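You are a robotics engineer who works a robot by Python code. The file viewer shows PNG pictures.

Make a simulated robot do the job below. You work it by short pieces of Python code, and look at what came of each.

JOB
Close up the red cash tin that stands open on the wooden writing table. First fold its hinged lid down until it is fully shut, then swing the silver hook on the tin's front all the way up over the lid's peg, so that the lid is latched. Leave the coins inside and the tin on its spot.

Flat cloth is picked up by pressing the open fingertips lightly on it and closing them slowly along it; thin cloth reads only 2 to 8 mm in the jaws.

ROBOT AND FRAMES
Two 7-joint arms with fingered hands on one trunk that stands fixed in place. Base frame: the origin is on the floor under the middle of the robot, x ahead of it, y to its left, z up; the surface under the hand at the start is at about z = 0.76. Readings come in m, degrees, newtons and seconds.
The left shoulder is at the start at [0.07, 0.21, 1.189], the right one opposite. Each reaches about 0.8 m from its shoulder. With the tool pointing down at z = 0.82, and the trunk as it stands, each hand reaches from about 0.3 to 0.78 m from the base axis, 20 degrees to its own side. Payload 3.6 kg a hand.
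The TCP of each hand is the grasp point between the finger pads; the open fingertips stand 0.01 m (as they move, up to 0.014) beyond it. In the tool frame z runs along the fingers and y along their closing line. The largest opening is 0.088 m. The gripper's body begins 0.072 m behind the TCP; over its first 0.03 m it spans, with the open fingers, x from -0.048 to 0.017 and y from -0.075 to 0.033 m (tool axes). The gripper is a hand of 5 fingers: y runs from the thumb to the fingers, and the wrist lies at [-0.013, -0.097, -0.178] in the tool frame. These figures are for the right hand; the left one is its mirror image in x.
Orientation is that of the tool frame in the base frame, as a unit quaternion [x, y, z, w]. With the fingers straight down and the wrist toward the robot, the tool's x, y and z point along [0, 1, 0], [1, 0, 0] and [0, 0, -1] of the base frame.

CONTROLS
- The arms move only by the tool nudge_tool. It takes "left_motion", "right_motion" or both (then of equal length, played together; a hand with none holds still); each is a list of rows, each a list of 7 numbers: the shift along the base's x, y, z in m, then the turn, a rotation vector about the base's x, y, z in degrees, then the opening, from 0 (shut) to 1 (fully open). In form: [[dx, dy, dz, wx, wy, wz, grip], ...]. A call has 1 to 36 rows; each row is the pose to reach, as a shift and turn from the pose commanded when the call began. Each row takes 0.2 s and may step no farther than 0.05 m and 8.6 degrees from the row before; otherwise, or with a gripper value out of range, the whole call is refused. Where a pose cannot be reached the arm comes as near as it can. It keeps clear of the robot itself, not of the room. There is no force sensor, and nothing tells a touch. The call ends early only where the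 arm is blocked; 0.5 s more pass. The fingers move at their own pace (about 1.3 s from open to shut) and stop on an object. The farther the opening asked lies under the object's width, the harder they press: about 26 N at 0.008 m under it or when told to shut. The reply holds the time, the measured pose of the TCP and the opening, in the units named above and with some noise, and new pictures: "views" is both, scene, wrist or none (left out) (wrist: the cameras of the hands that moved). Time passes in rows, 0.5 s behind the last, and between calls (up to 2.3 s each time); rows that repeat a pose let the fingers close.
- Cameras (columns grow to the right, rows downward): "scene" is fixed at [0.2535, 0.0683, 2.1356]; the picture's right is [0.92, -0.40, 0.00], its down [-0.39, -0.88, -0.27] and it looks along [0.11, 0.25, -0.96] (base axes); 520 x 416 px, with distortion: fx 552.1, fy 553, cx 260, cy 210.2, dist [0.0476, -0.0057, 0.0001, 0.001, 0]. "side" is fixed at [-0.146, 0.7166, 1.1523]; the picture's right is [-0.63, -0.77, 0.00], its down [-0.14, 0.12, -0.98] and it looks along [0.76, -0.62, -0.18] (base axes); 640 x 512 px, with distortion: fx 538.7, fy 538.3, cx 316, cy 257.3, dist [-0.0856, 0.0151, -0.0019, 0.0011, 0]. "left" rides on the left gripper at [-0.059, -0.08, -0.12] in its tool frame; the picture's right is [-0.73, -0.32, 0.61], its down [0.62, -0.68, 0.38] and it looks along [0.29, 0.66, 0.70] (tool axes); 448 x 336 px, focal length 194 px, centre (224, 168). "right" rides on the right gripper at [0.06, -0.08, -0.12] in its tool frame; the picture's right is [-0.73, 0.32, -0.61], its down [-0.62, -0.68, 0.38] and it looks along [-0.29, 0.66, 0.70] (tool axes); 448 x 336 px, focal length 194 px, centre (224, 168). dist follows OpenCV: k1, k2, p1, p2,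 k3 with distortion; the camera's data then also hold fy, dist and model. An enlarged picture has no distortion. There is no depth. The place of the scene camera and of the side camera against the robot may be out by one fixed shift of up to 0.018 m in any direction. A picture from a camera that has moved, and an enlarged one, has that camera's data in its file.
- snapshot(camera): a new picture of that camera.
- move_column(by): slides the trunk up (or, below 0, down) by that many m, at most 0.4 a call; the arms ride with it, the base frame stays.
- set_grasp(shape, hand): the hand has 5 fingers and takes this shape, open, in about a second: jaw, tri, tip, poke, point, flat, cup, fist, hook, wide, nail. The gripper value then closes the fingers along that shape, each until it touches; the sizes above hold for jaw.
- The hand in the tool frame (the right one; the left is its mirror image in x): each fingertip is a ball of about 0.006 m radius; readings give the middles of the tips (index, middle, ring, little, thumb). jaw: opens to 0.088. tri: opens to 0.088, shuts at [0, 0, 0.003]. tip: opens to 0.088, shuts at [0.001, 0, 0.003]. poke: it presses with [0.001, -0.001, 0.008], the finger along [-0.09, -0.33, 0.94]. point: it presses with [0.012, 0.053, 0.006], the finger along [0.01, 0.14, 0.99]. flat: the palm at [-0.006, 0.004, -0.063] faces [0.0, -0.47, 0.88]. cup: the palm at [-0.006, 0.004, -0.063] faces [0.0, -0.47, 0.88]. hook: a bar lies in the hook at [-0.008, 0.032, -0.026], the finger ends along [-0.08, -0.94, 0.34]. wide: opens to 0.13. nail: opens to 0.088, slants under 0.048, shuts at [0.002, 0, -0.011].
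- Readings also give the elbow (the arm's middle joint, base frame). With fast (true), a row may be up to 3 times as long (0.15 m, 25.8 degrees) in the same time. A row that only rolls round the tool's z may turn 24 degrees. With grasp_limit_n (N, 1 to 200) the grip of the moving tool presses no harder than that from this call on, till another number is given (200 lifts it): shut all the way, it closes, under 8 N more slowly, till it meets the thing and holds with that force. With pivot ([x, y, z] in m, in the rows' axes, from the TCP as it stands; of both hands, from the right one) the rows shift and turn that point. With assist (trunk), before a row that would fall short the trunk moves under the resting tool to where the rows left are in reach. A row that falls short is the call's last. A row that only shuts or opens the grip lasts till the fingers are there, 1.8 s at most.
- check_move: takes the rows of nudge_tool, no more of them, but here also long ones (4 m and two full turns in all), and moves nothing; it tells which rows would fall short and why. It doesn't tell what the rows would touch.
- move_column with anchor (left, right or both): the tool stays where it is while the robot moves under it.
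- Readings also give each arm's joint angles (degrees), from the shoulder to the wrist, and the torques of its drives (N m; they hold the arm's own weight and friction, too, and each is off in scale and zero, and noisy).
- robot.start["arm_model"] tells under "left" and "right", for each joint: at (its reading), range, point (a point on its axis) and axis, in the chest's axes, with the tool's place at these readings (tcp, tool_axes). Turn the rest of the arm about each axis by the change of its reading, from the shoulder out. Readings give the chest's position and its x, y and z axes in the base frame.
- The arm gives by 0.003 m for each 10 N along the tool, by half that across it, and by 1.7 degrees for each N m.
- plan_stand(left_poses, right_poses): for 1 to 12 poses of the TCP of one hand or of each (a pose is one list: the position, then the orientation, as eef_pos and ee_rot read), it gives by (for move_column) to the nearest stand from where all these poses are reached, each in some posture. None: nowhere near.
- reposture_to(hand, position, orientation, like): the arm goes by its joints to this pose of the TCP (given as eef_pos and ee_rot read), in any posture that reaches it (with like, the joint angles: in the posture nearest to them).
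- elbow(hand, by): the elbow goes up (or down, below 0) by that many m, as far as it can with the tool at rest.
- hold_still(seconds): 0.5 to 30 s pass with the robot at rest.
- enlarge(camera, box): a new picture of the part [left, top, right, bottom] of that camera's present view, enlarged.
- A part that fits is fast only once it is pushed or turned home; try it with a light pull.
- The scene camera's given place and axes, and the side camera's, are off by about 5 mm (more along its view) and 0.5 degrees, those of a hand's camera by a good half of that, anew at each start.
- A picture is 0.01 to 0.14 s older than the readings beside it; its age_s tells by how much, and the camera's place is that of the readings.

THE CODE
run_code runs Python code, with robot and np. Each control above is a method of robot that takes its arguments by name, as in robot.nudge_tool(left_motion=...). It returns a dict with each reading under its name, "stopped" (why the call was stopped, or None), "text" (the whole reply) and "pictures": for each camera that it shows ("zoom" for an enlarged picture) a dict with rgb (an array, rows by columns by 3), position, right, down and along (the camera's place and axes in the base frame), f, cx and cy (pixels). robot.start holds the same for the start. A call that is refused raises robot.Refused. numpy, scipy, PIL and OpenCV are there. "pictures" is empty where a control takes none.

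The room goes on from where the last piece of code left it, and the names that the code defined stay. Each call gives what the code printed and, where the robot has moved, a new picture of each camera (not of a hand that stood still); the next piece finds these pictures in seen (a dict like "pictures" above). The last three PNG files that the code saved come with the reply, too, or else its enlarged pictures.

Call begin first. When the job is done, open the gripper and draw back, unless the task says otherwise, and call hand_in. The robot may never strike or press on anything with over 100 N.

Request:
begin()

```text
The code runs in /workdir/runs/start0.
time: 0.0
left_eef_pos: [0.3159, 0.4062, 1.2137]
left_ee_rot: [0.707, 0.707, -0.001, -0.001]
left_width: 0.0874
left_shape: jaw
left_fingertips: [[-0.0047, 0.0495, 0.0016], [0.009, 0.0492, 0.003], [0.0233, 0.0502, 0.0002], [0.0362, 0.048, -0.0159], [-0.0005, -0.0505, 0.0012]]
left_joint angles: [64.9, 117.8, -29.3, 125.7, 111.0, -77.3, 19.8]
left_joint torques: [0.87, 3.55, 4.44, -2.48, -0.06, 0.42, 0.0]
left_elbow: [-0.0371, 0.4861, 1.2707]
right_eef_pos: [0.5686, 0.0283, 1.197]
right_ee_rot: [0.707, 0.707, 0.0, 0.0]
right_width: 0.0874
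right_shape: jaw
right_fingertips: [[0.0051, 0.0491, 0.0021], [-0.0093, 0.0505, 0.0035], [-0.0224, 0.0503, -0.0004], [-0.0358, 0.0482, -0.0155], [-0.0004, -0.05, 0.0015]]
right_joint angles: [119.8, 11.9, -96.6, 80.6, -95.8, 80.8, -110.3]
right_joint torques: [9.98, 1.7, 4.59, -4.32, -0.35, -0.45, 0.24]
right_elbow: [0.3344, -0.2471, 1.3355]
trunk travel left (down, up): [-0.725, 0.215]
chest position: [0.0022, 0.0014, 1.1886]
chest axes: [[1.0, 0.0, -0.0019], [0.0, 1.0, -0.0015], [0.0019, 0.0015, 1.0]]
at 0 s; pictures: scene, right, left, side
```

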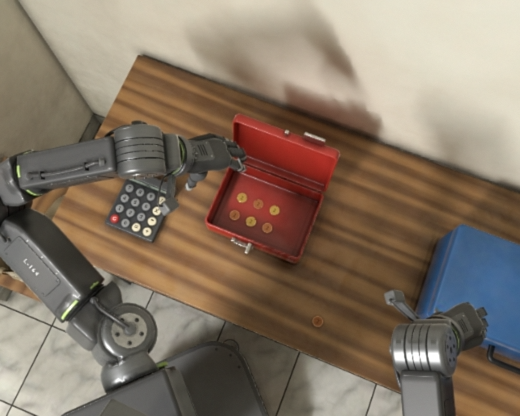

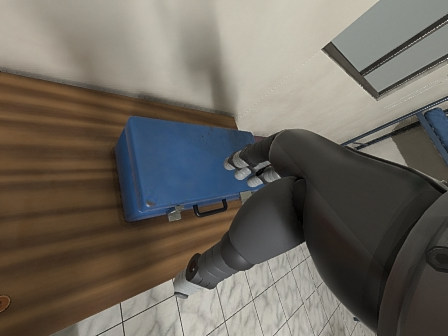

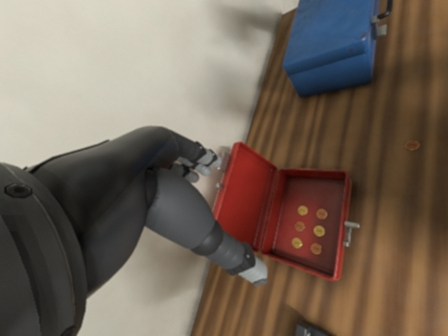

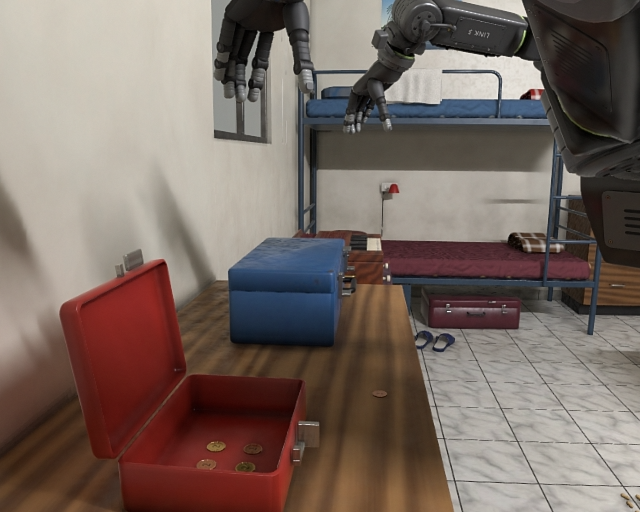

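```python
import numpy as np, json
from PIL import Image
print({k:(v if k not in('pictures','text','arm_model') else '...') for k,v in robot.start.items()})
print(robot.start['arm_model'])
for c,p in robot.start['pictures'].items():
    print(c,{k:v for k,v in p.items() if k!='rgb'})
a=robot.enlarge(camera='scene',box=[190,100,350,280])
b=robot.enlarge(camera='side',box=[250,380,370,500])
c=robot.enlarge(camera='left',box=[320,190,390,270])
```

```text
{'stopped': None, 'text': '...', 'time': 0.0, 'left_eef_pos': [0.3159, 0.4062, 1.2137], 'left_ee_rot': [0.707, 0.707, -0.001, -0.001], 'left_width': 0.0874, 'left_shape': 'jaw', 'left_fingertips': [[-0.0047, 0.0495, 0.0016], [0.009, 0.0492, 0.003], [0.0233, 0.0502, 0.0002], [0.0362, 0.048, -0.0159], [-0.0005, -0.0505, 0.0012]], 'left_joint angles': [64.9, 117.8, -29.3, 125.7, 111.0, -77.3, 19.8], 'left_joint torques': [0.87, 3.55, 4.44, -2.48, -0.06, 0.42, 0.0], 'left_elbow': [-0.0371, 0.4861, 1.2707], 'right_eef_pos': [0.5686, 0.0283, 1.197], 'right_ee_rot': [0.707, 0.707, 0.0, 0.0], 'right_width': 0.0874, 'right_shape': 'jaw', 'right_fingertips': [[0.0051, 0.0491, 0.0021], [-0.0093, 0.0505, 0.0035], [-0.0224, 0.0503, -0.0004], [-0.0358, 0.0482, -0.0155], [-0.0004, -0.05, 0.0015]], 'right_joint angles': [119.8, 11.9, -96.6, 80.6, -95.8, 80.8, -110.3], 'right_joint torques': [9.98, 1.7, 4.59, -4.32, -0.35, -0.45, 0.24], 'right_elbow': [0.3344, -0.2471, 1.3355], 'trunk travel left (down, up)': [-0.725, 0.215], 'chest position': [0.0022, 0.0014, 1.1886], 'chest axes': [[1.0, 0.0, -0.0019], [0.0, 1.0, -0.0015], [0.0019, 0.0015, 1.0]], 'pictures': '...', 'arm_model': '...'}
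{'left': {'at': [64.9, 117.78, -29.27, 125.72, 110.95, -77.29, 19.84], 'range': [[-66.0, 170.0], [-23.0, 147.0], [-147.0, 147.0], [2.0, 144.0], [-164.0, 164.0], [-81.0, 81.0], [-172.0, 172.0]], 'point': [[0.0678, 0.1405, 0.0005], [0.0678, 0.2085, 0.0006], [0.0289, 0.2899, 0.0188], [-0.0397, 0.4864, 0.0791], [0.0438, 0.4802, 0.1294], [0.2149, 0.4144, 0.2042], [0.2482, 0.4145, 0.1604]], 'axis': [[0.0, -1.0, -0.0015], [0.4225, -0.0014, 0.9064], [0.4225, -0.8844, -0.1983], [0.4929, 0.4078, -0.7686], [-0.8642, 0.3321, -0.378], [-0.2707, -0.9401, -0.2071], [-0.6039, -0.0017, 0.7971]], 'slides': [False, False, False, False, False, False, False], 'tcp': [0.3123, 0.4022, 0.0266], 'tool_axes': [[0.0001, 1.0, 0.0023], [1.0, -0.0002, 0.0026], [0.0026, 0.0023, -1.0]]}, 'right': {'at': [119.75, 11.86, -96.59, 80.61, -95.82, 80.83, -110.3], 'range': [[-66.0, 170.0], [-23.0, 147.0], [-147.0, 147.0], [2.0, 144.0], [-164.0, 164.0], [-81.0, 81.0], [-172.0, 172.0]], 'point': [[0.0678, -0.1442, 0.0001], [0.0678, -0.2121, -0.0001], [0.1459, -0.2311, 0.0448], [0.335, -0.2471, 0.1494], [0.3927, -0.1714, 0.1711], [0.4659, 0.0119, 0.1876], [0.4991, 0.012, 0.1438]], 'axis': [[0.0, -1.0, -0.0015], [0.4979, 0.0013, -0.8673], [0.8487, -0.2063, 0.4869], [-0.4741, 0.111, 0.8734], [0.3695, 0.9255, 0.083], [-0.747, 0.349, -0.5658], [0.6045, 0.0023, -0.7966]], 'slides': [False, False, False, False, False, False, False], 'tcp': [0.5633, 0.025, 0.0101], 'tool_axes': [[0.0003, 1.0, 0.0032], [1.0, -0.0003, 0.0034], [0.0034, 0.0032, -1.0]]}}
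scene {'position': array([0.2535, 0.0683, 2.1356]), 'right': array([ 0.9162, -0.4007,  0.    ]), 'down': array([-0.3857, -0.8819, -0.2712]), 'along': array([ 0.1087,  0.2485, -0.9625]), 'f': 552.1, 'cx': 260.0, 'cy': 210.2, 'fy': 553.0, 'dist': array([ 0.0476, -0.0057,  0.0001,  0.001 ,  0.    ]), 'model': 'radial', 'age_s': 0.104}
right {'position': array([0.488 , 0.0882, 1.3152]), 'right': array([ 0.3223, -0.7267,  0.6066]), 'down': array([-0.682 , -0.6227, -0.3836]), 'along': array([ 0.6566, -0.29  , -0.6963]), 'f': 194.2, 'cx': 224.0, 'cy': 168.0, 'age_s': 0.101}
left {'position': array([0.2372, 0.3454, 1.333 ]), 'right': array([-0.3223, -0.7263, -0.6071]), 'down': array([-0.682 ,  0.6229, -0.3833]), 'along': array([ 0.6565,  0.2905, -0.6961]), 'f': 194.2, 'cx': 224.0, 'cy': 168.0, 'age_s': 0.105}
side {'position': array([-0.146 ,  0.7166,  1.1523]), 'right': array([-0.6345, -0.7729,  0.    ]), 'down': array([-0.142 ,  0.1166, -0.983 ]), 'along': array([ 0.7597, -0.6237, -0.1837]), 'f': 538.7, 'cx': 316.0, 'cy': 257.3, 'fy': 538.3, 'dist': array([-0.0856,  0.0151, -0.0019,  0.0011,  0.    ]), 'model': 'radial', 'age_s': 0.1}
at 0 s; pictures: 002_zoom.png, 003_zoom.png, 004_zoom.png
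```

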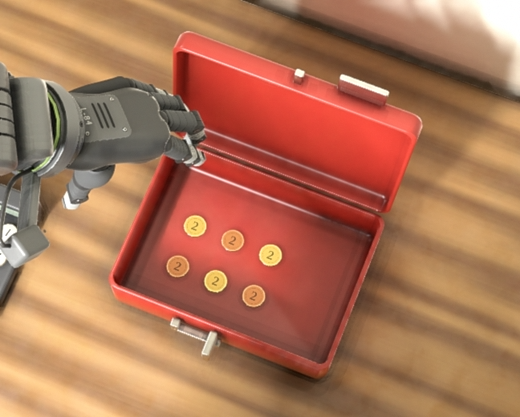

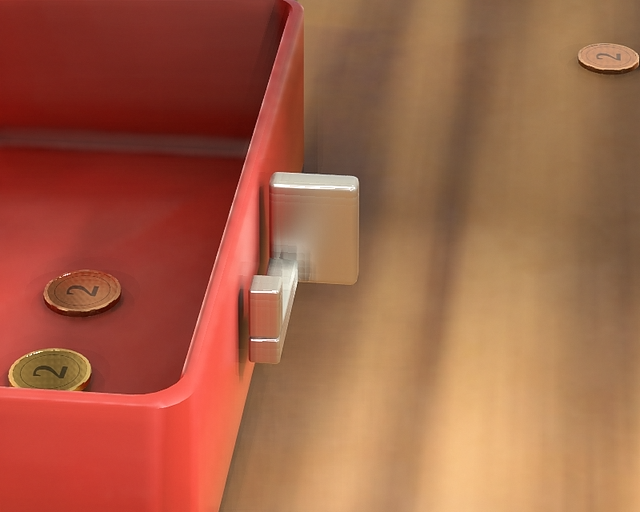

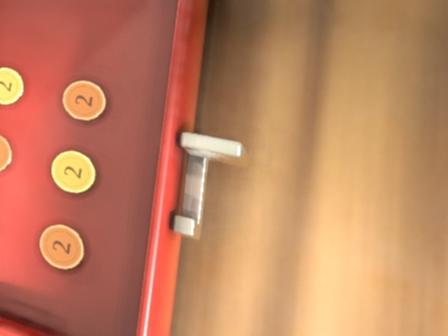

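```python
import cv2
from scipy.spatial.transform import Rotation as Rot
def ray(p,u,v):
    if 'dist' in p and p['dist'] is not None and np.any(p['dist']):
        K=np.array([[p['f'],0,p['cx']],[0,p.get('fy',p['f']),p['cy']],[0,0,1]])
        x,y=cv2.undistortPoints(np.array([[[u,v]]],float),K,np.array(p['dist']))[0,0]
    else:
        x=(u-p['cx'])/p['f'];y=(v-p['cy'])/p.get('fy',p['f'])
    d=x*np.array(p['right'])+y*np.array(p['down'])+np.array(p['along'])
    return np.array(p['position']),d/np.linalg.norm(d)
def tri(*obs):
    A=np.zeros((3,3));b=np.zeros(3);rs=[ray(*o) for o in obs]
    for o,d in rs:
        M=np.eye(3)-np.outer(d,d);A+=M;b+=M@o
    X=np.linalg.solve(A,b)
    return X,[float(np.round(np.linalg.norm(np.cross(X-o,d)),4)) for o,d in rs]
def onz(p,u,v,z):
    o,d=ray(p,u,v);return o+d*(z-o[2])/d[2]
def proj(p,X):
    X=np.atleast_2d(X)-np.array(p['position'])
    c=np.stack([X@p['right'],X@p['down'],X@p['along']],1)
    K=np.array([[p['f'],0,p['cx']],[0,p.get('fy',p['f']),p['cy']],[0,0,1]])
    d=np.array(p['dist']) if 'dist' in p and p['dist'] is not None else np.zeros(5)
    return cv2.projectPoints(c,np.zeros(3),np.zeros(3),K,d)[0][:,0]
def Z(cam,box): return robot.enlarge(camera=cam,box=box)['pictures']['zoom']
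def save(p,name,s=2):
    im=Image.fromarray(np.asarray(p['rgb']).astype(np.uint8)); im=im.resize((int(im.width*s),int(im.height*s)),Image.LANCZOS); im.save(name)
np.set_printoptions(precision=4,suppress=True)
zs0=a['pictures']['zoom'];zd0=b['pictures']['zoom'];zl0=c['pictures']['zoom']
for z in (zs0,zd0,zl0): print({k:v for k,v in z.items() if k!='rgb'},z['rgb'].shape)
zs1=Z('scene',[215,220,275,268]);zs2=Z('scene',[272,112,342,168]);zd1=Z('side',[80,230,190,318])
```

```text
{'position': array([0.2535, 0.0683, 2.1356]), 'right': array([ 0.9162, -0.4007,  0.    ]), 'down': array([-0.3857, -0.8819, -0.2712]), 'along': array([ 0.1087,  0.2485, -0.9625]), 'f': 1284.1, 'cx': 236.8, 'cy': 255.2, 'age_s': 0.104} (417, 520, 3)
{'position': array([-0.146 ,  0.7166,  1.1523]), 'right': array([-0.6345, -0.7729,  0.    ]), 'down': array([-0.142 ,  0.1166, -0.983 ]), 'along': array([ 0.7597, -0.6237, -0.1837]), 'f': 2211.2, 'cx': 345.7, 'cy': -507.1, 'age_s': 0.1} (512, 640, 3)
{'position': array([0.2372, 0.3454, 1.333 ]), 'right': array([-0.3223, -0.7263, -0.6071]), 'down': array([-0.682 ,  0.6229, -0.3833]), 'along': array([ 0.6565,  0.2905, -0.6961]), 'f': 815.8, 'cx': -326.2, 'cy': -92.4, 'age_s': 0.105} (336, 448, 3)
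at 0 s; pictures: 005_zoom.png, 006_zoom.png, 007_zoom.png
```

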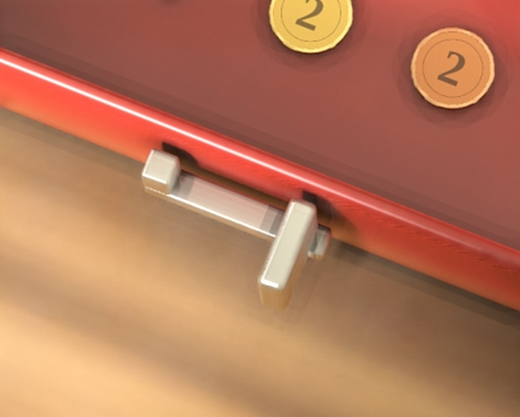

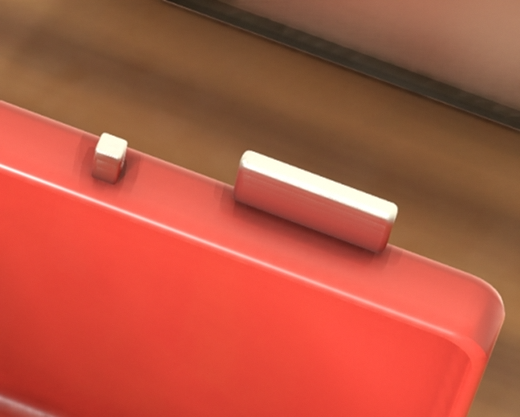

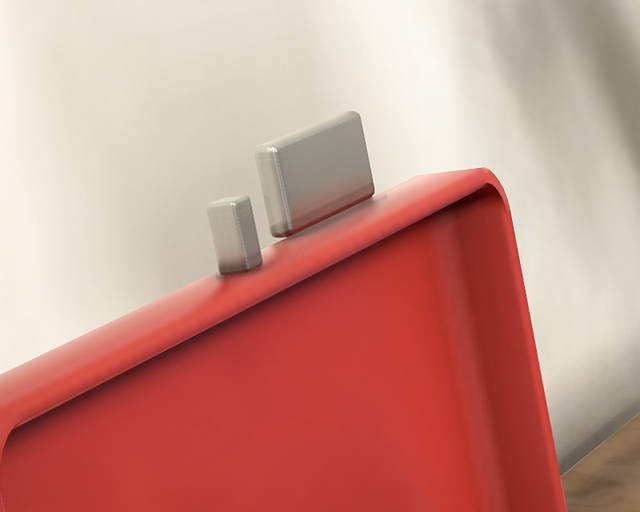

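```python
S=robot.start['pictures']
print('wing top outer',tri((zs1,271,283),(zd0,356,183),(zl0,241,150)))
print('wing top inner',tri((zs1,303,206),(zd0,273,180),(zl0,184,139)))
print('nose top',tri((zs1,161,166),(zd0,266,283),(zl0,184,225)))
print('peg top',tri((zs2,112,141),(zd1,229,203)))
print('tab top L',tri((zs2,248,158),(zd1,266,148)))
print('tab top R',tri((zs2,394,210),(zd1,354,114)))
print('FL rim',tri((zs0,113,284),(zd0,178,395)))
print('FR rim',tri((zs0,324,371),(zd0,297,5)))
print('BR rim',tri((zs0,383,218),(S['side'],188,376)))
print('lid corner R',tri((zs2,492,345),(zd1,494,180)))
print('coin on table',tri((S['scene'],318,321),(zd0,608,56),(S['left'],413,146)))
for n in ('scene','side','left'): save(S[n],f'{n}0.png',2)
```

```text
wing top outer (array([0.3292, 0.3266, 0.8259]), [0.0042, 0.0033, 0.0071])
wing top inner (array([0.3466, 0.344 , 0.8256]), [0.005, 0.0027, 0.0074])
nose top (array([0.3145, 0.3718, 0.8169]), [0.0042, 0.0032, 0.0071])
peg top (array([0.5053, 0.4966, 1.0223]), [0.0002, 0.0002])
tab top L (array([0.5388, 0.475 , 1.0268]), [0.0012, 0.0012])
tab top R (array([0.5705, 0.4425, 1.0272]), [0.0007, 0.0007])
FL rim (array([0.2695, 0.4295, 0.8281]), [0.0003, 0.0003])
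FR rim (array([0.4357, 0.2581, 0.8278]), [0.0026, 0.0026])
BR rim (array([0.562 , 0.3832, 0.8272]), [0.002, 0.002])
lid corner R (array([0.5856, 0.4008, 1.0033]), [0.0011, 0.0011])
coin on table (array([0.4268, 0.1146, 0.7668]), [0.0057, 0.004, 0.0089])
at 0 s; pictures: scene0.png, side0.png, left0.png
```

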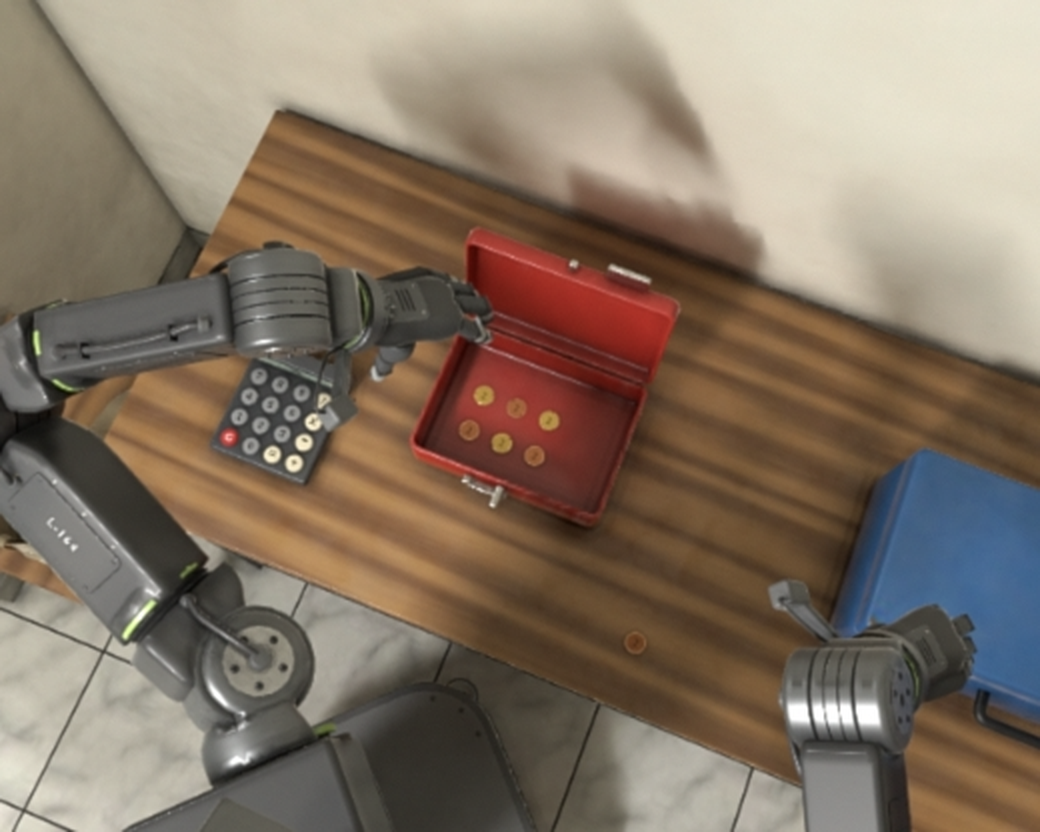

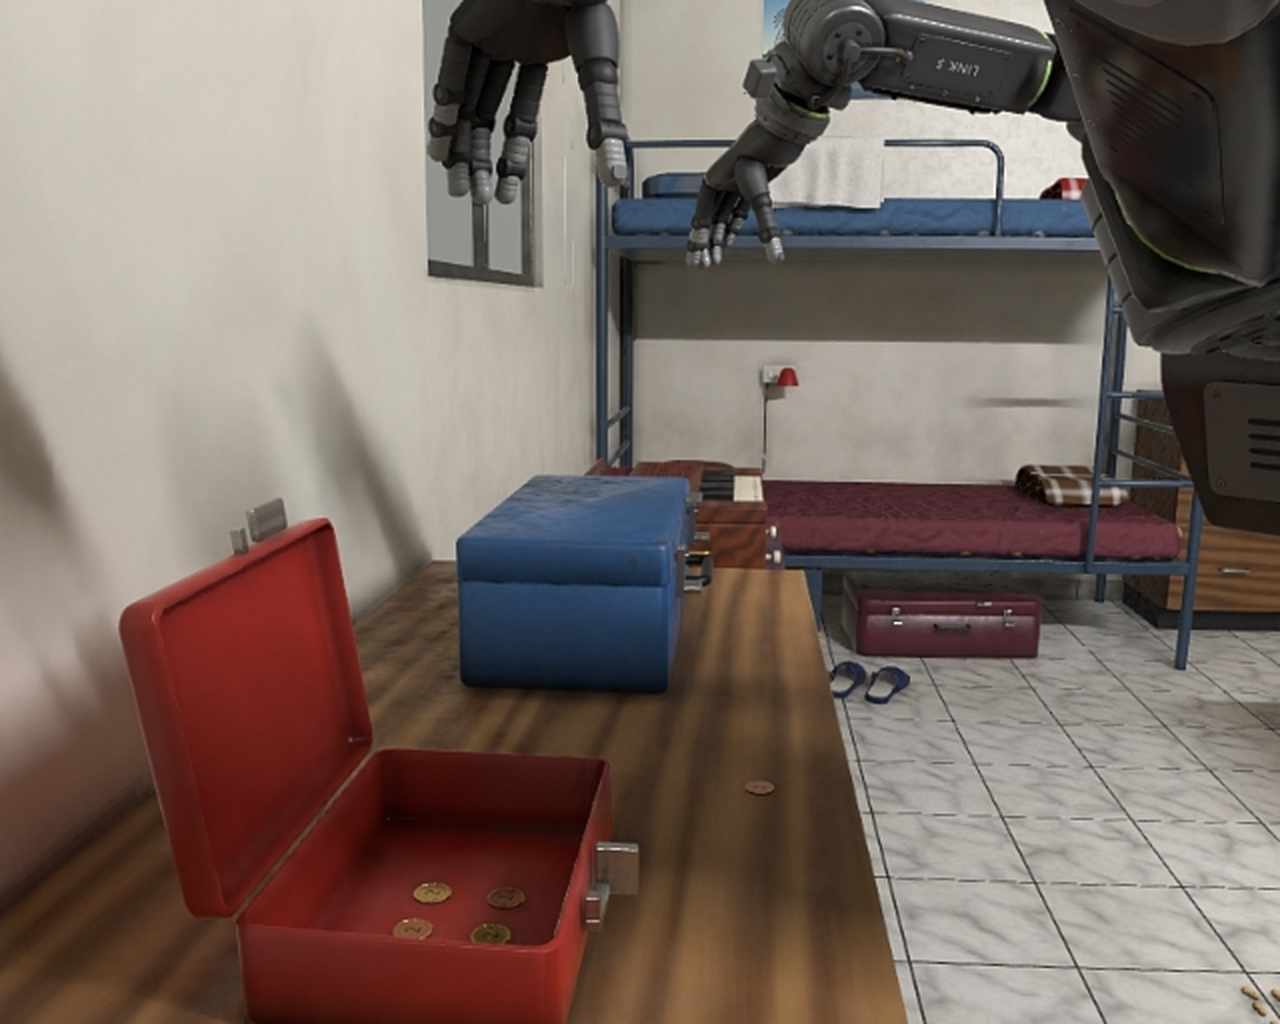

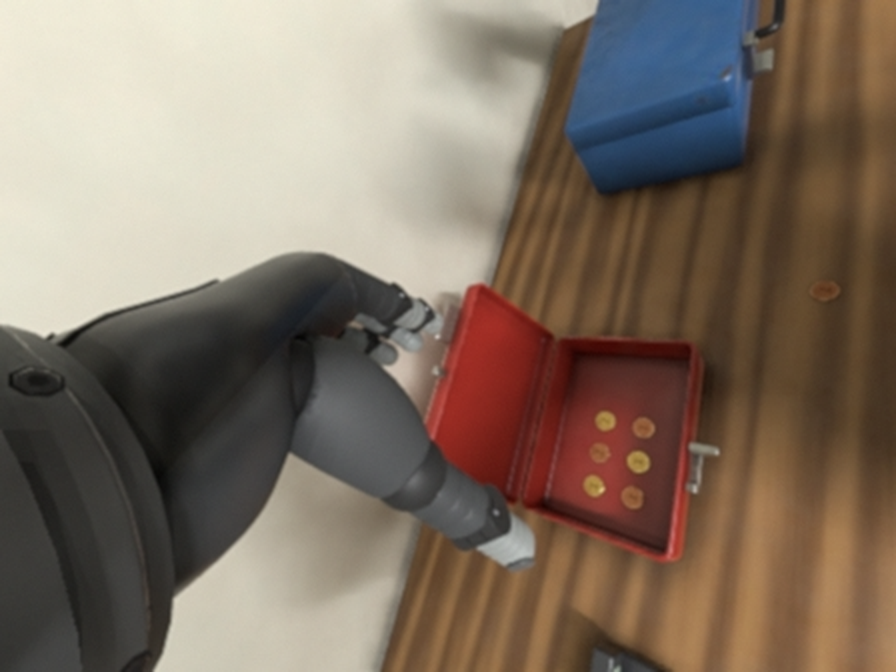

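```python
from PIL import ImageDraw
st=robot.start
def tips(st,h):
    R=Rot.from_quat(st[h+'_ee_rot']);return np.array(st[h+'_eef_pos'])+R.apply(st[h+'_fingertips'])
def mark(p,X,name,s=2,r=3):
    im=Image.fromarray(np.asarray(p['rgb']).astype(np.uint8)); im=im.resize((int(im.width*s),int(im.height*s)),Image.LANCZOS)
    d=ImageDraw.Draw(im)
    for u,v in proj(p,X):
        u=(u+.5)*s;v=(v+.5)*s;d.ellipse([u-r,v-r,u+r,v+r],outline=(0,255,0))
    im.save(name)
T=tips(st,'left');print(T)
z1=Z('side',[200,20,330,124]);z2=Z('scene',[175,135,260,203]);z3=Z('left',[160,130,290,300])
mark(z1,T,'m1.png',1.5);mark(z2,T,'m2.png',1.5);mark(z3,T,'m3.png',2)
print(proj(z1,T),proj(z2,T),proj(z3,T))
U=np.array([0.697,-0.717,0]);N=np.array([0.717,0.697,0])
for px in [(380,137),(230,85),(150,290),(300,353),(152,243),(120,178),(414,310),(462,226)]:
    X=onz(S['scene'],*px,0.76);print(px,X,X@U,X@N)
```

```text
[[0.3654 0.4015 1.212 ]
 [0.3651 0.4152 1.2106]
 [0.3661 0.4295 1.2134]
 [0.3639 0.4424 1.2295]
 [0.2654 0.4057 1.2126]]
[[207.1805 399.4071]
 [154.8059 401.7689]
 [ 94.7603 384.5521]
 [ 43.4082 301.0375]
 [460.3769 352.9104]] [[413.4589 162.8904]
 [394.2529 124.7122]
 [377.9645  78.0638]
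 [351.4426  21.5917]
 [ 88.4497 280.0709]] [[204.169   62.4431]
 [186.3747  81.5585]
 [162.1377  95.7293]
 [120.6264 103.6985]
 [286.6785 281.6584]]
(380, 137) [0.7849 0.4811 0.76  ] 0.2021332237411205 0.8980537162878115
(230, 85) [0.4765 0.7848 0.76  ] -0.23058942335203916 0.8886634858389687
(150, 290) [0.0764 0.3447 0.76  ] -0.19390260838788848 0.29499360100030175
(300, 353) [0.3542 0.0586 0.76  ] 0.20486666037839948 0.29474244415612394
(152, 243) [0.1226 0.4543 0.76  ] -0.24024438167499362 0.4045205133302361
(120, 178) [0.1072 0.6511 0.76  ] -0.39207686510221956 0.5306766270123237
(414, 310) [0.6528 0.04   0.76  ] 0.42634036297630606 0.49589609626935055
(462, 226) [0.864  0.1788 0.76  ] 0.4739610800341672 0.7440884038430764
at 0 s; pictures: m1.png, m2.png, m3.png
```

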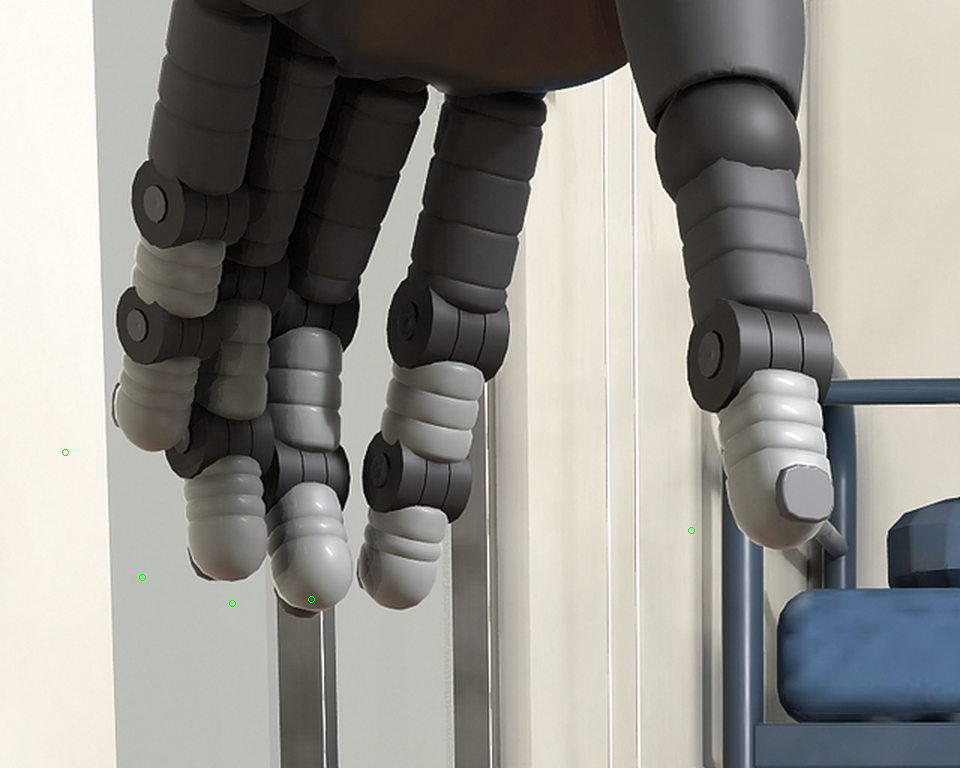

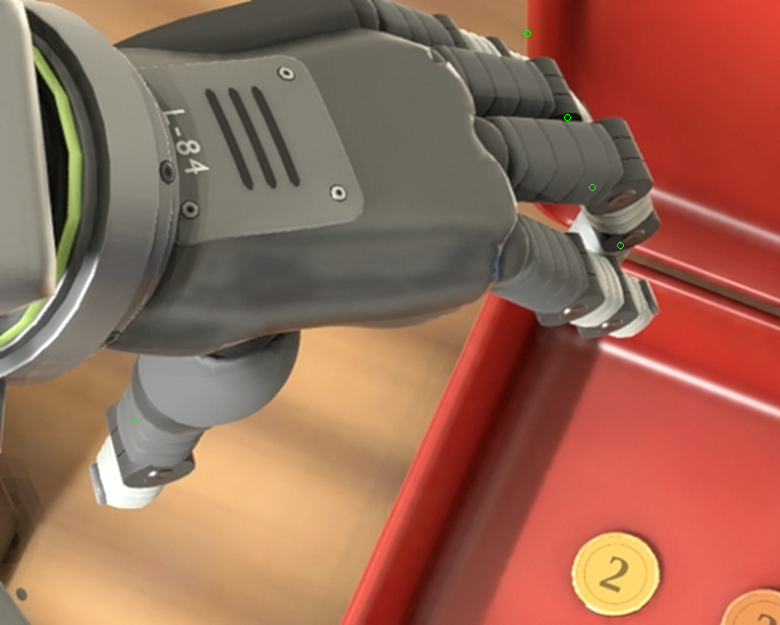

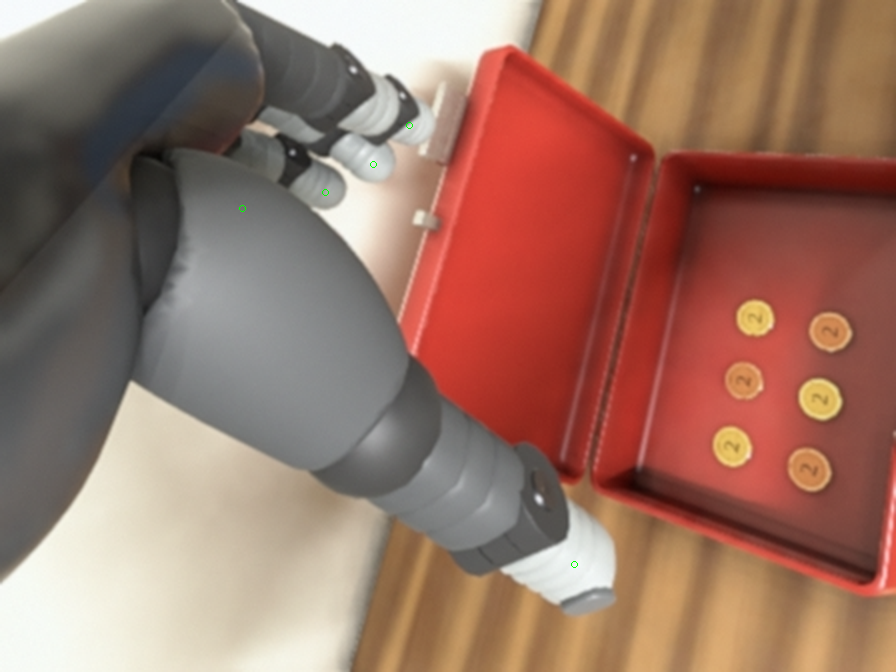

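```python
from scipy.spatial.transform import Slerp
U=U/np.linalg.norm(U);N=N/np.linalg.norm(N);ZZ=np.array([0,0,1.])
B=np.stack([U,N,ZZ],1)
def W(u,n,z): return B@np.array([u,n,z])
def Tn(X): return np.asarray(X)@B
def ori(y,z):
    z=np.array(z,float);z/=np.linalg.norm(z);y=np.array(y,float);y-=z*(y@z);y/=np.linalg.norm(y)
    return Rot.from_matrix(np.stack([np.cross(y,z),y,z],1))
def pitched(a): # a: degrees from straight down toward +N
    return Rot.from_rotvec(U*np.radians(a))*ori(N,-ZZ)
cmd={h:[np.array(st[h+'_eef_pos']),Rot.from_quat(st[h+'_ee_rot']),1.0] for h in('left','right')}
last=st
def mkrows(h,wps,ds=0.03,da=6):
    p0,R0,g0=cmd[h];p,R,g=p0,R0,g0;rows=[];poses=[]
    for w in wps:
        q,Q=np.array(w[0]),w[1];gg=w[2] if len(w)>2 and w[2] is not None else g
        rv=(Q*R.inv()).as_rotvec()
        n=max(1,int(np.ceil(max(np.linalg.norm(q-p)/ds,np.degrees(np.linalg.norm(rv))/da)-1e-6)))
        for i in range(1,n+1):
            t=i/n;poses.append((p+(q-p)*t,Rot.from_rotvec(rv*t)*R,gg))
        p,R,g=q,Q,gg
    return poses
def rel(h,poses):
    p0,R0,_=cmd[h]
    return [[*map(float,p-p0),*map(float,np.degrees((R*R0.inv()).as_rotvec())),float(g)] for p,R,g in poses]
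def show(r,h):
    p=np.array(r[h+'_eef_pos']);R=Rot.from_quat(r[h+'_ee_rot'])
    print(h,'t',r['time'],'tcp(unz)',Tn(p),'err',Tn(p-cmd[h][0]),'rot err',np.round(Tn(np.degrees((R*cmd[h][1].inv()).as_rotvec())),2),'w',r[h+'_width'],'stop',r['stopped'])
    print('  q',r[h+'_joint angles'],'tau',r[h+'_joint torques'],'elbow',Tn(r[h+'_elbow']))
def go(h,wps,ds=0.03,da=6,views='none',**k):
    global last
    poses=mkrows(h,wps,ds,da)
    while poses:
        ch,poses=poses[:36],poses[36:]
        r=robot.nudge_tool(**{h+'_motion':rel(h,ch)},views=views,**k);last=r
        cmd[h]=list(ch[-1])
        if r['stopped'] or np.linalg.norm(np.array(r[h+'_eef_pos'])-cmd[h][0])>0.01:
            print('!!',r['text']);show(r,h);return r
    show(r,h);return r
def chk(h,wps):
    p,R,g=cmd[h]
    poses=mkrows(h,wps,0.1,30)
    r=robot.check_move(**{h+'_motion':rel(h,poses)});print(r['text']);return r
wp=[(W(-0.04,0.45,1.1),pitched(0)),(W(-0.04,0.44,0.95),pitched(25))]
r=chk('left',wp);print(r.keys())
```

```text
left hand would fall short: row 2, 3, 4 (row 2: joint 4 at its end (1 is at the shoulder); short by 0.063 m and 21.0 degrees; the last pose is in reach with the trunk moved by 0.15 m; with assist the robot looks for a place from which the rows are in reach)
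left fingertips at the last pose, as now bent (base frame): [[0.323, 0.362, 0.969], [0.314, 0.373, 0.969], [0.304, 0.382, 0.972], [0.288, 0.385, 0.985], [0.255, 0.303, 0.928]]
dict_keys(['stopped', 'text', 'left hand would fall short', 'left fingertips at the last pose, as now bent (base frame)', 'pictures'])
at 0 s; pictures: scene, side
```

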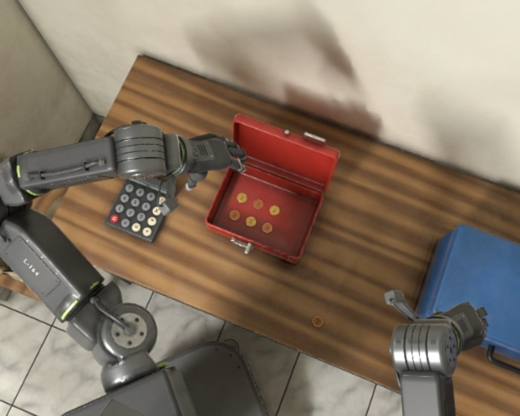

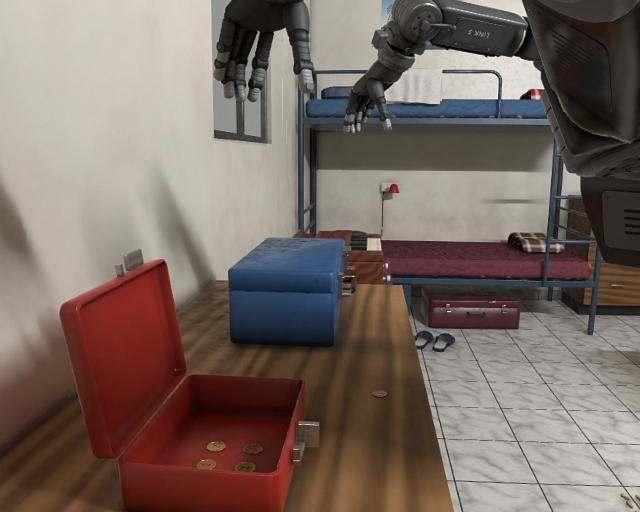

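```python
from scipy.optimize import least_squares
AM=st['arm_model']
def fk(h,q,cz=1.1886):
    m=AM[h];R=np.eye(3);t=np.zeros(3);pts=[]
    for i in range(7):
        a=np.array(m['axis'][i]);a=a/np.linalg.norm(a);p=np.array(m['point'][i])
        pts.append(R@p+t)
        Ri=Rot.from_rotvec(a*np.radians(q[i]-m['at'][i])).as_matrix()
        t=R@(p-Ri@p)+t;R=R@Ri
    c=np.array([0.0022,0.0014,cz])
    return R@np.array(m['tcp'])+t+c,R@np.array(m['tool_axes']).T,np.array(pts)+c
def ik(h,p,R,cz,q0=None,n=12,seed=0):
    rg=np.array(AM[h]['range']);mid=rg.mean(1);half=(rg[:,1]-rg[:,0])/2;Rm=R.as_matrix();out=[]
    rng=np.random.default_rng(seed)
    def f(q):
        P,Q,_=fk(h,q,cz)
        return np.r_[(P-p)*100,Rot.from_matrix(Q@Rm.T).as_rotvec()*30,0.1*((q-mid)/half)**3]
    for s in ([q0] if q0 is not None else [rng.uniform(rg[:,0],rg[:,1]) for _ in range(n)]):
        r=least_squares(f,np.clip(s,rg[:,0]+.1,rg[:,1]-.1),bounds=(rg[:,0],rg[:,1]),max_nfev=60)
        e=np.linalg.norm(r.fun[:6]);out.append((round(e,2),np.round(r.x),np.round(Tn(fk(h,r.x,cz)[2][3]),2)))
    out.sort(key=lambda o:o[0]);return out
def pose(p,R): return [*map(float,p),*map(float,R.as_quat())]
lid=[pose(W(0.045,0.73,1.02),pitched(0)),pose(W(0.045,0.62,1.01),pitched(20)),pose(W(0.045,0.52,0.94),pitched(35)),pose(W(0.045,0.48,0.85),pitched(40))]
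print(robot.plan_stand(left_poses=lid)['text'])
for cz in (1.19,1.3,1.4):
    q=np.array(st['left_joint angles'])
    for P in lid:
        o=ik('left',np.array(P[:3]),Rot.from_quat(P[3:]),cz,q)[0];q=o[1];print(cz,o)
```

```text
by: 0.0
1.19 (np.float64(0.0), array([ 105.,   71., -108.,   92.,   60.,  -72.,   71.]), array([-0.22,  0.48,  1.22]))
1.19 (np.float64(1.03), array([ 132.,   74., -147.,  128.,   31.,  -81.,  108.]), array([-0.25,  0.46,  1.24]))
1.19 (np.float64(8.63), array([ 109.,   92., -147.,  143.,  -11.,  -81.,  114.]), array([-0.31,  0.42,  1.17]))
1.19 (np.float64(0.0), array([-30.,   3.,  -8., 128., -69., -57.,  71.]), array([-0.2 ,  0.11,  0.91]))
1.3 (np.float64(0.0), array([ 75.,  69., -89.,  89.,  48., -64.,  77.]), array([-0.21,  0.48,  1.27]))
1.3 (np.float64(0.0), array([ 100.,   70., -134.,  122.,   16.,  -81.,  121.]), array([-0.21,  0.48,  1.3 ]))
1.3 (np.float64(0.0), array([-24.,   5.,  -2., 124., -57., -56.,  64.]), array([-0.19,  0.15,  1.01]))
1.3 (np.float64(0.0), array([-27.,   6., -10., 105., -82., -54.,  96.]), array([-0.2 ,  0.13,  1.01]))
1.4 (np.float64(0.0), array([ 57.,  62., -80.,  79.,  39., -55.,  81.]), array([-0.19,  0.48,  1.31]))
1.4 (np.float64(0.0), array([ 21.,  62., -55., 108.,  -6., -78., 104.]), array([-0.24,  0.43,  1.25]))
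1.4 (np.float64(0.01), array([-18.,  24., -21., 103., -61., -67.,  96.]), array([-0.23,  0.23,  1.12]))
1.4 (np.float64(0.0), array([-18.,   6., -14.,  77., -93., -56., 119.]), array([-0.17,  0.17,  1.1 ]))
at 0 s; pictures: scene, side
```

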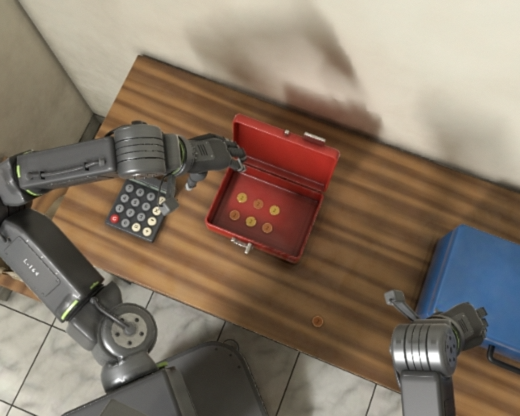

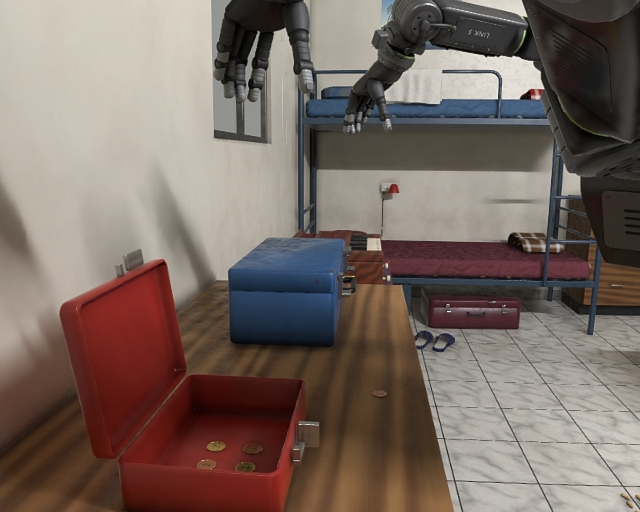

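```python
r=robot.move_column(by=0.18);print(r['text'])
def sync(r,hs=('left','right')):
    for h in hs: cmd[h][0]=np.array(r[h+'_eef_pos']);cmd[h][1]=Rot.from_quat(r[h+'_ee_rot'])
sync(r)
wp=[(W(-0.04,0.50,1.12),pitched(0)),(W(-0.04,0.46,0.96),pitched(15))]
r=chk('left',wp)
```

```text
time: 2.6
left_eef_pos: [0.3165, 0.4057, 1.3926]
left_ee_rot: [0.707, 0.707, -0.002, -0.001]
left_width: 0.0874
left_shape: jaw
left_fingertips: [[-0.0047, 0.0495, 0.0016], [0.009, 0.0492, 0.003], [0.0233, 0.0502, 0.0002], [0.0362, 0.048, -0.0159], [-0.0005, -0.0505, 0.0012]]
left_joint angles: [65.0, 117.8, -29.4, 125.8, 111.0, -77.3, 19.8]
left_joint torques: [0.3, 2.88, 4.6, -2.73, -0.02, 0.36, 0.04]
left_elbow: [-0.0352, 0.4889, 1.4478]
right_eef_pos: [0.5673, 0.029, 1.3747]
right_ee_rot: [0.707, 0.707, -0.001, -0.001]
right_width: 0.0874
right_shape: jaw
right_fingertips: [[0.0051, 0.0491, 0.0021], [-0.0093, 0.0505, 0.0035], [-0.0224, 0.0503, -0.0004], [-0.0358, 0.0482, -0.0155], [-0.0004, -0.05, 0.0015]]
right_joint angles: [119.7, 11.9, -96.7, 80.7, -95.8, 80.8, -110.3]
right_joint torques: [9.68, 1.16, 4.86, -4.67, -0.27, -0.39, 0.16]
right_elbow: [0.3363, -0.246, 1.5165]
trunk travel left (down, up): [-0.905, 0.035]
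chest position: [0.002, 0.0009, 1.37]
chest axes: [[1.0, 0.0, -0.0015], [0.0, 1.0, -0.0013], [0.0015, 0.0013, 1.0]]
left hand would fall short: row 2, 3, 4, 5 (row 2: joint 4 at its end (1 is at the shoulder); short by 0.065 m and 10.0 degrees; another posture of the arm reaches the last pose; with assist the robot looks for a place from which the rows are in reach)
left fingertips at the last pose, as now bent (base frame): [[0.339, 0.378, 0.972], [0.33, 0.389, 0.972], [0.32, 0.398, 0.975], [0.306, 0.403, 0.99], [0.267, 0.315, 0.947]]
at 3 s; pictures: scene, right, left, side
```

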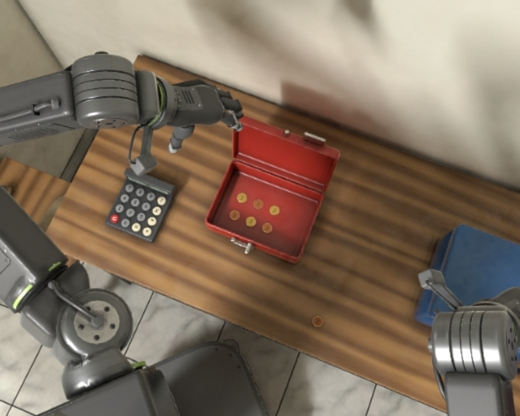

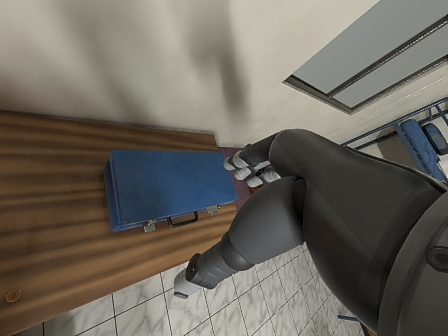

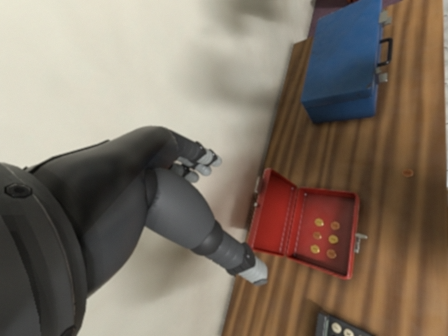

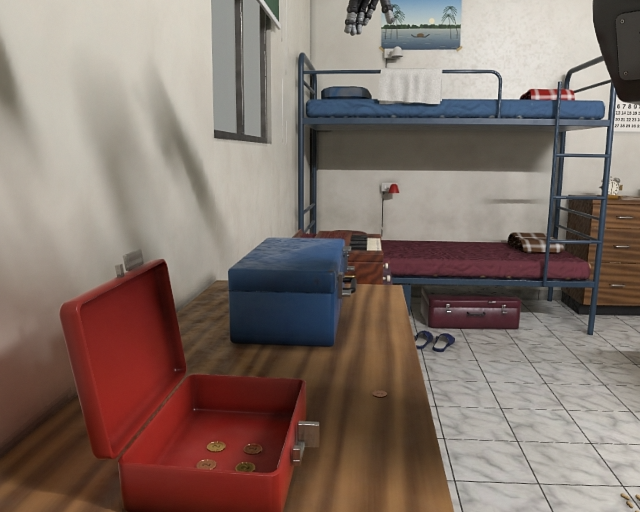

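```python
wp=[(W(0.03,0.64,1.2),pitched(0)),(W(0.03,0.58,1.08),pitched(10)),(W(0.0,0.48,0.96),pitched(15))]
r=chk('left',wp)
for P in [(W(0.03,0.64,1.15),pitched(20)),(W(0.045,0.73,1.02),pitched(0)),(W(0.045,0.73,1.02),pitched(20)),(W(0.045,0.62,1.01),pitched(30)),(W(0.045,0.48,0.85),pitched(40))]:
    print(Tn(P[0]))
    for o in ik('left',*P,1.37,n=8)[:4]: print('  ',o)
```

```text
left hand would fall short: row 7 (row 7: joint 1, 2, 7 at its end (1 is at the shoulder); short by 0.079 m and 2.0 degrees; another posture of the arm reaches the last pose; with assist the robot looks for a place from which the rows are in reach)
left fingertips at the last pose, as now bent (base frame): [[0.381, 0.363, 0.972], [0.372, 0.374, 0.972], [0.362, 0.384, 0.975], [0.348, 0.389, 0.99], [0.309, 0.3, 0.947]]
[0.03 0.64 1.15]
   (np.float64(0.0), array([ 120.,  -18.,  141.,  125.,    1.,  -38., -128.]), array([0.14, 0.33, 1.5 ]))
   (np.float64(0.0), array([-39., 122.,   7., 125.,  29., -70., 129.]), array([-0.2 ,  0.47,  1.48]))
   (np.float64(0.0), array([ -38.,  127.,    4.,  125., -151.,   67.,  -46.]), array([-0.18,  0.47,  1.5 ]))
   (np.float64(0.0), array([ -39.,  125.,    6.,  125., -151.,   68.,  -49.]), array([-0.19,  0.47,  1.49]))
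[0.045 0.73  1.02 ]
   (np.float64(0.0), array([ 65.,  65., -87.,  82.,  42., -57.,  81.]), array([-0.19,  0.48,  1.31]))
   (np.float64(0.0), array([ 90.,  -8., 124.,  82., -58., -28., -58.]), array([0.12, 0.4 , 1.36]))
   (np.float64(0.0), array([ 82., -12., 111.,  82., -55., -37., -48.]), array([0.14, 0.39, 1.32]))
   (np.float64(0.0), array([ 84., -11., 114.,  82., -56., -35., -50.]), array([0.13, 0.39, 1.33]))
[0.045 0.73  1.02 ]
   (np.float64(0.0), array([  12.,   18.,   13.,   92.,  164.,   59., -144.]), array([-0.11,  0.33,  1.09]))
   (np.float64(0.0), array([  98.,   -1.,  147.,   92., -164.,   33.,   36.]), array([0.11, 0.42, 1.39]))
   (np.float64(0.0), array([  82.,  -17.,  121.,   92.,   -1.,  -30., -100.]), array([0.15, 0.36, 1.32]))
   (np.float64(0.0), array([  98.,   -1.,  147.,   92., -164.,   33.,   36.]), array([0.11, 0.42, 1.39]))
[0.045 0.62  1.01 ]
   (np.float64(0.0), array([ -5.,  41., -17., 112., 151.,  73., -99.]), array([-0.24,  0.34,  1.13]))
   (np.float64(0.0), array([  91.,  -21.,  147.,  112., -144.,   54.,   43.]), array([0.17, 0.34, 1.35]))
   (np.float64(0.0), array([  90.,  -22.,  146.,  112.,   36.,  -53., -136.]), array([0.17, 0.34, 1.35]))
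   (np.float64(0.0), array([ -9.,  19.,   1., 112., -35., -61.,  60.]), array([-0.19,  0.26,  1.08]))
[0.045 0.48  0.85 ]
   (np.float64(0.0), array([-21.,   6., -12.,  86., -90., -55., 112.]), array([-0.18,  0.16,  1.07]))
   (np.float64(0.01), array([-18.,  15., -24.,  86., 100.,  65., -67.]), array([-0.2 ,  0.2 ,  1.08]))
   (np.float64(3.76), array([  50.,  -23.,  147.,   78., -109.,   74.,   29.]), array([0.12, 0.27, 1.17]))
   (np.float64(3.77), array([  50.,  -23.,  147.,   78.,   71.,  -74., -151.]), array([0.12, 0.27, 1.17]))
at 3 s; pictures: scene, side
```

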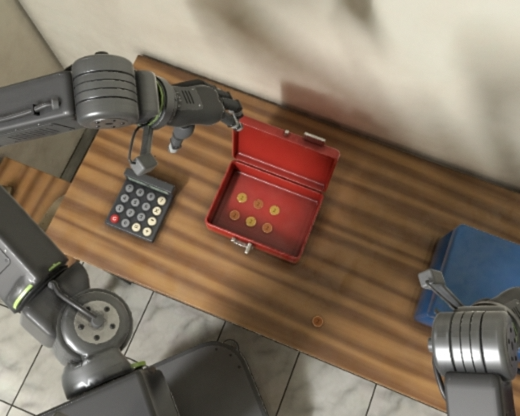

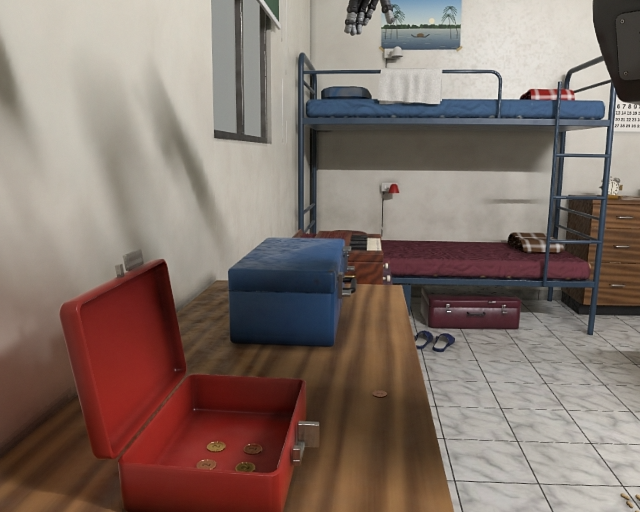

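```python
P=(W(0.03,0.66,1.16),pitched(45))
o=ik('left',*P,1.37,np.array([0,20,0,120,-20,-50,40.]))[0];print(o)
q0=np.array([65.0, 117.8, -29.4, 125.8, 111.0, -77.3, 19.8]);q1=o[1]
for t in np.linspace(0,1,9):
    p,R,pts=fk('left',q0+(q1-q0)*t,1.37);print(Tn(p),Tn(pts[3]),Tn(pts[5]))
```

```text
(np.float64(0.0), array([ -0.,   9.,  15., 124., -33., -55.,  35.]), array([-0.12,  0.26,  1.07]))
[-0.0702  0.5064  1.3961] [-0.376   0.313   1.4489] [-0.1468  0.4454  1.5738]
[-0.0123  0.5542  1.3838] [-0.3442  0.3777  1.4282] [-0.0936  0.4686  1.5489]
[0.0499 0.5878 1.3725] [-0.306   0.4266  1.388 ] [-0.0491  0.484   1.516 ]
[0.1044 0.6102 1.3618] [-0.2659  0.4545  1.3325] [-0.0146  0.4935  1.4775]
[0.1406 0.6283 1.3485] [-0.2276  0.4584  1.2681] [0.01   0.4987 1.4342]
[0.1518 0.6469 1.3264] [-0.1937  0.4376  1.2022] [0.0251 0.5001 1.3862]
[0.136  0.6645 1.2883] [-0.1653  0.3939  1.1427] [0.0314 0.4967 1.3335]
[0.0951 0.6725 1.231 ] [-0.1419  0.3313  1.0964] [0.0294 0.486  1.2764]
[0.0344 0.659  1.1594] [-0.1219  0.256   1.0689] [0.02   0.465  1.2169]
at 3 s; pictures: none, as the robot has not moved
```

```python
r=robot.reposture_to(hand='left',position=[*map(float,P[0])],orientation=[*map(float,P[1].as_quat())],like=[*map(float,q1)])
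cmd['left']=[P[0],P[1],1.0];show(r,'left');print(r['text'])
```

```text
left t 6.2 tcp(unz) [0.031  0.6602 1.1604] err [0.001  0.0002 0.0004] rot err [-0.05 -0.01 -0.05] w 0.0875 stop None
  q [-4.2, 43.6, -3.5, 125.1, -30.1, -75.2, 68.2] tau [6.02, 5.92, 4.1, 3.84, -0.56, 0.15, -0.02] elbow [-0.2454  0.351   1.1454]
time: 6.2
left_eef_pos: [0.495, 0.438, 1.1604]
left_ee_rot: [0.36, 0.851, 0.352, 0.149]
left_width: 0.0875
left_shape: jaw
left_fingertips: [[-0.0047, 0.0495, 0.0016], [0.009, 0.0492, 0.003], [0.0233, 0.0502, 0.0002], [0.0362, 0.048, -0.0159], [-0.0005, -0.0505, 0.0012]]
left_joint angles: [-4.2, 43.6, -3.5, 125.1, -30.1, -75.2, 68.2]
left_joint torques: [6.02, 5.92, 4.1, 3.84, -0.56, 0.15, -0.02]
left_elbow: [0.0806, 0.4206, 1.1454]
right_eef_pos: [0.5677, 0.0285, 1.3769]
right_ee_rot: [0.707, 0.707, -0.001, 0.0]
right_width: 0.0874
right_shape: jaw
right_fingertips: [[0.0051, 0.0491, 0.0021], [-0.0093, 0.0505, 0.0035], [-0.0224, 0.0503, -0.0004], [-0.0358, 0.0482, -0.0155], [-0.0004, -0.05, 0.0015]]
right_joint angles: [119.9, 11.8, -96.6, 80.7, -95.7, 80.9, -110.2]
right_joint torques: [9.77, 1.43, 4.84, -4.66, -0.31, -0.53, 0.22]
right_elbow: [0.3356, -0.2424, 1.5181]
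trunk travel left (down, up): [-0.905, 0.035]
chest position: [0.0033, 0.0012, 1.3698]
chest axes: [[1.0, 0.0, -0.0024], [0.0, 1.0, -0.0012], [0.0024, 0.0012, 1.0]]
at 6 s; pictures: scene, left, side
```

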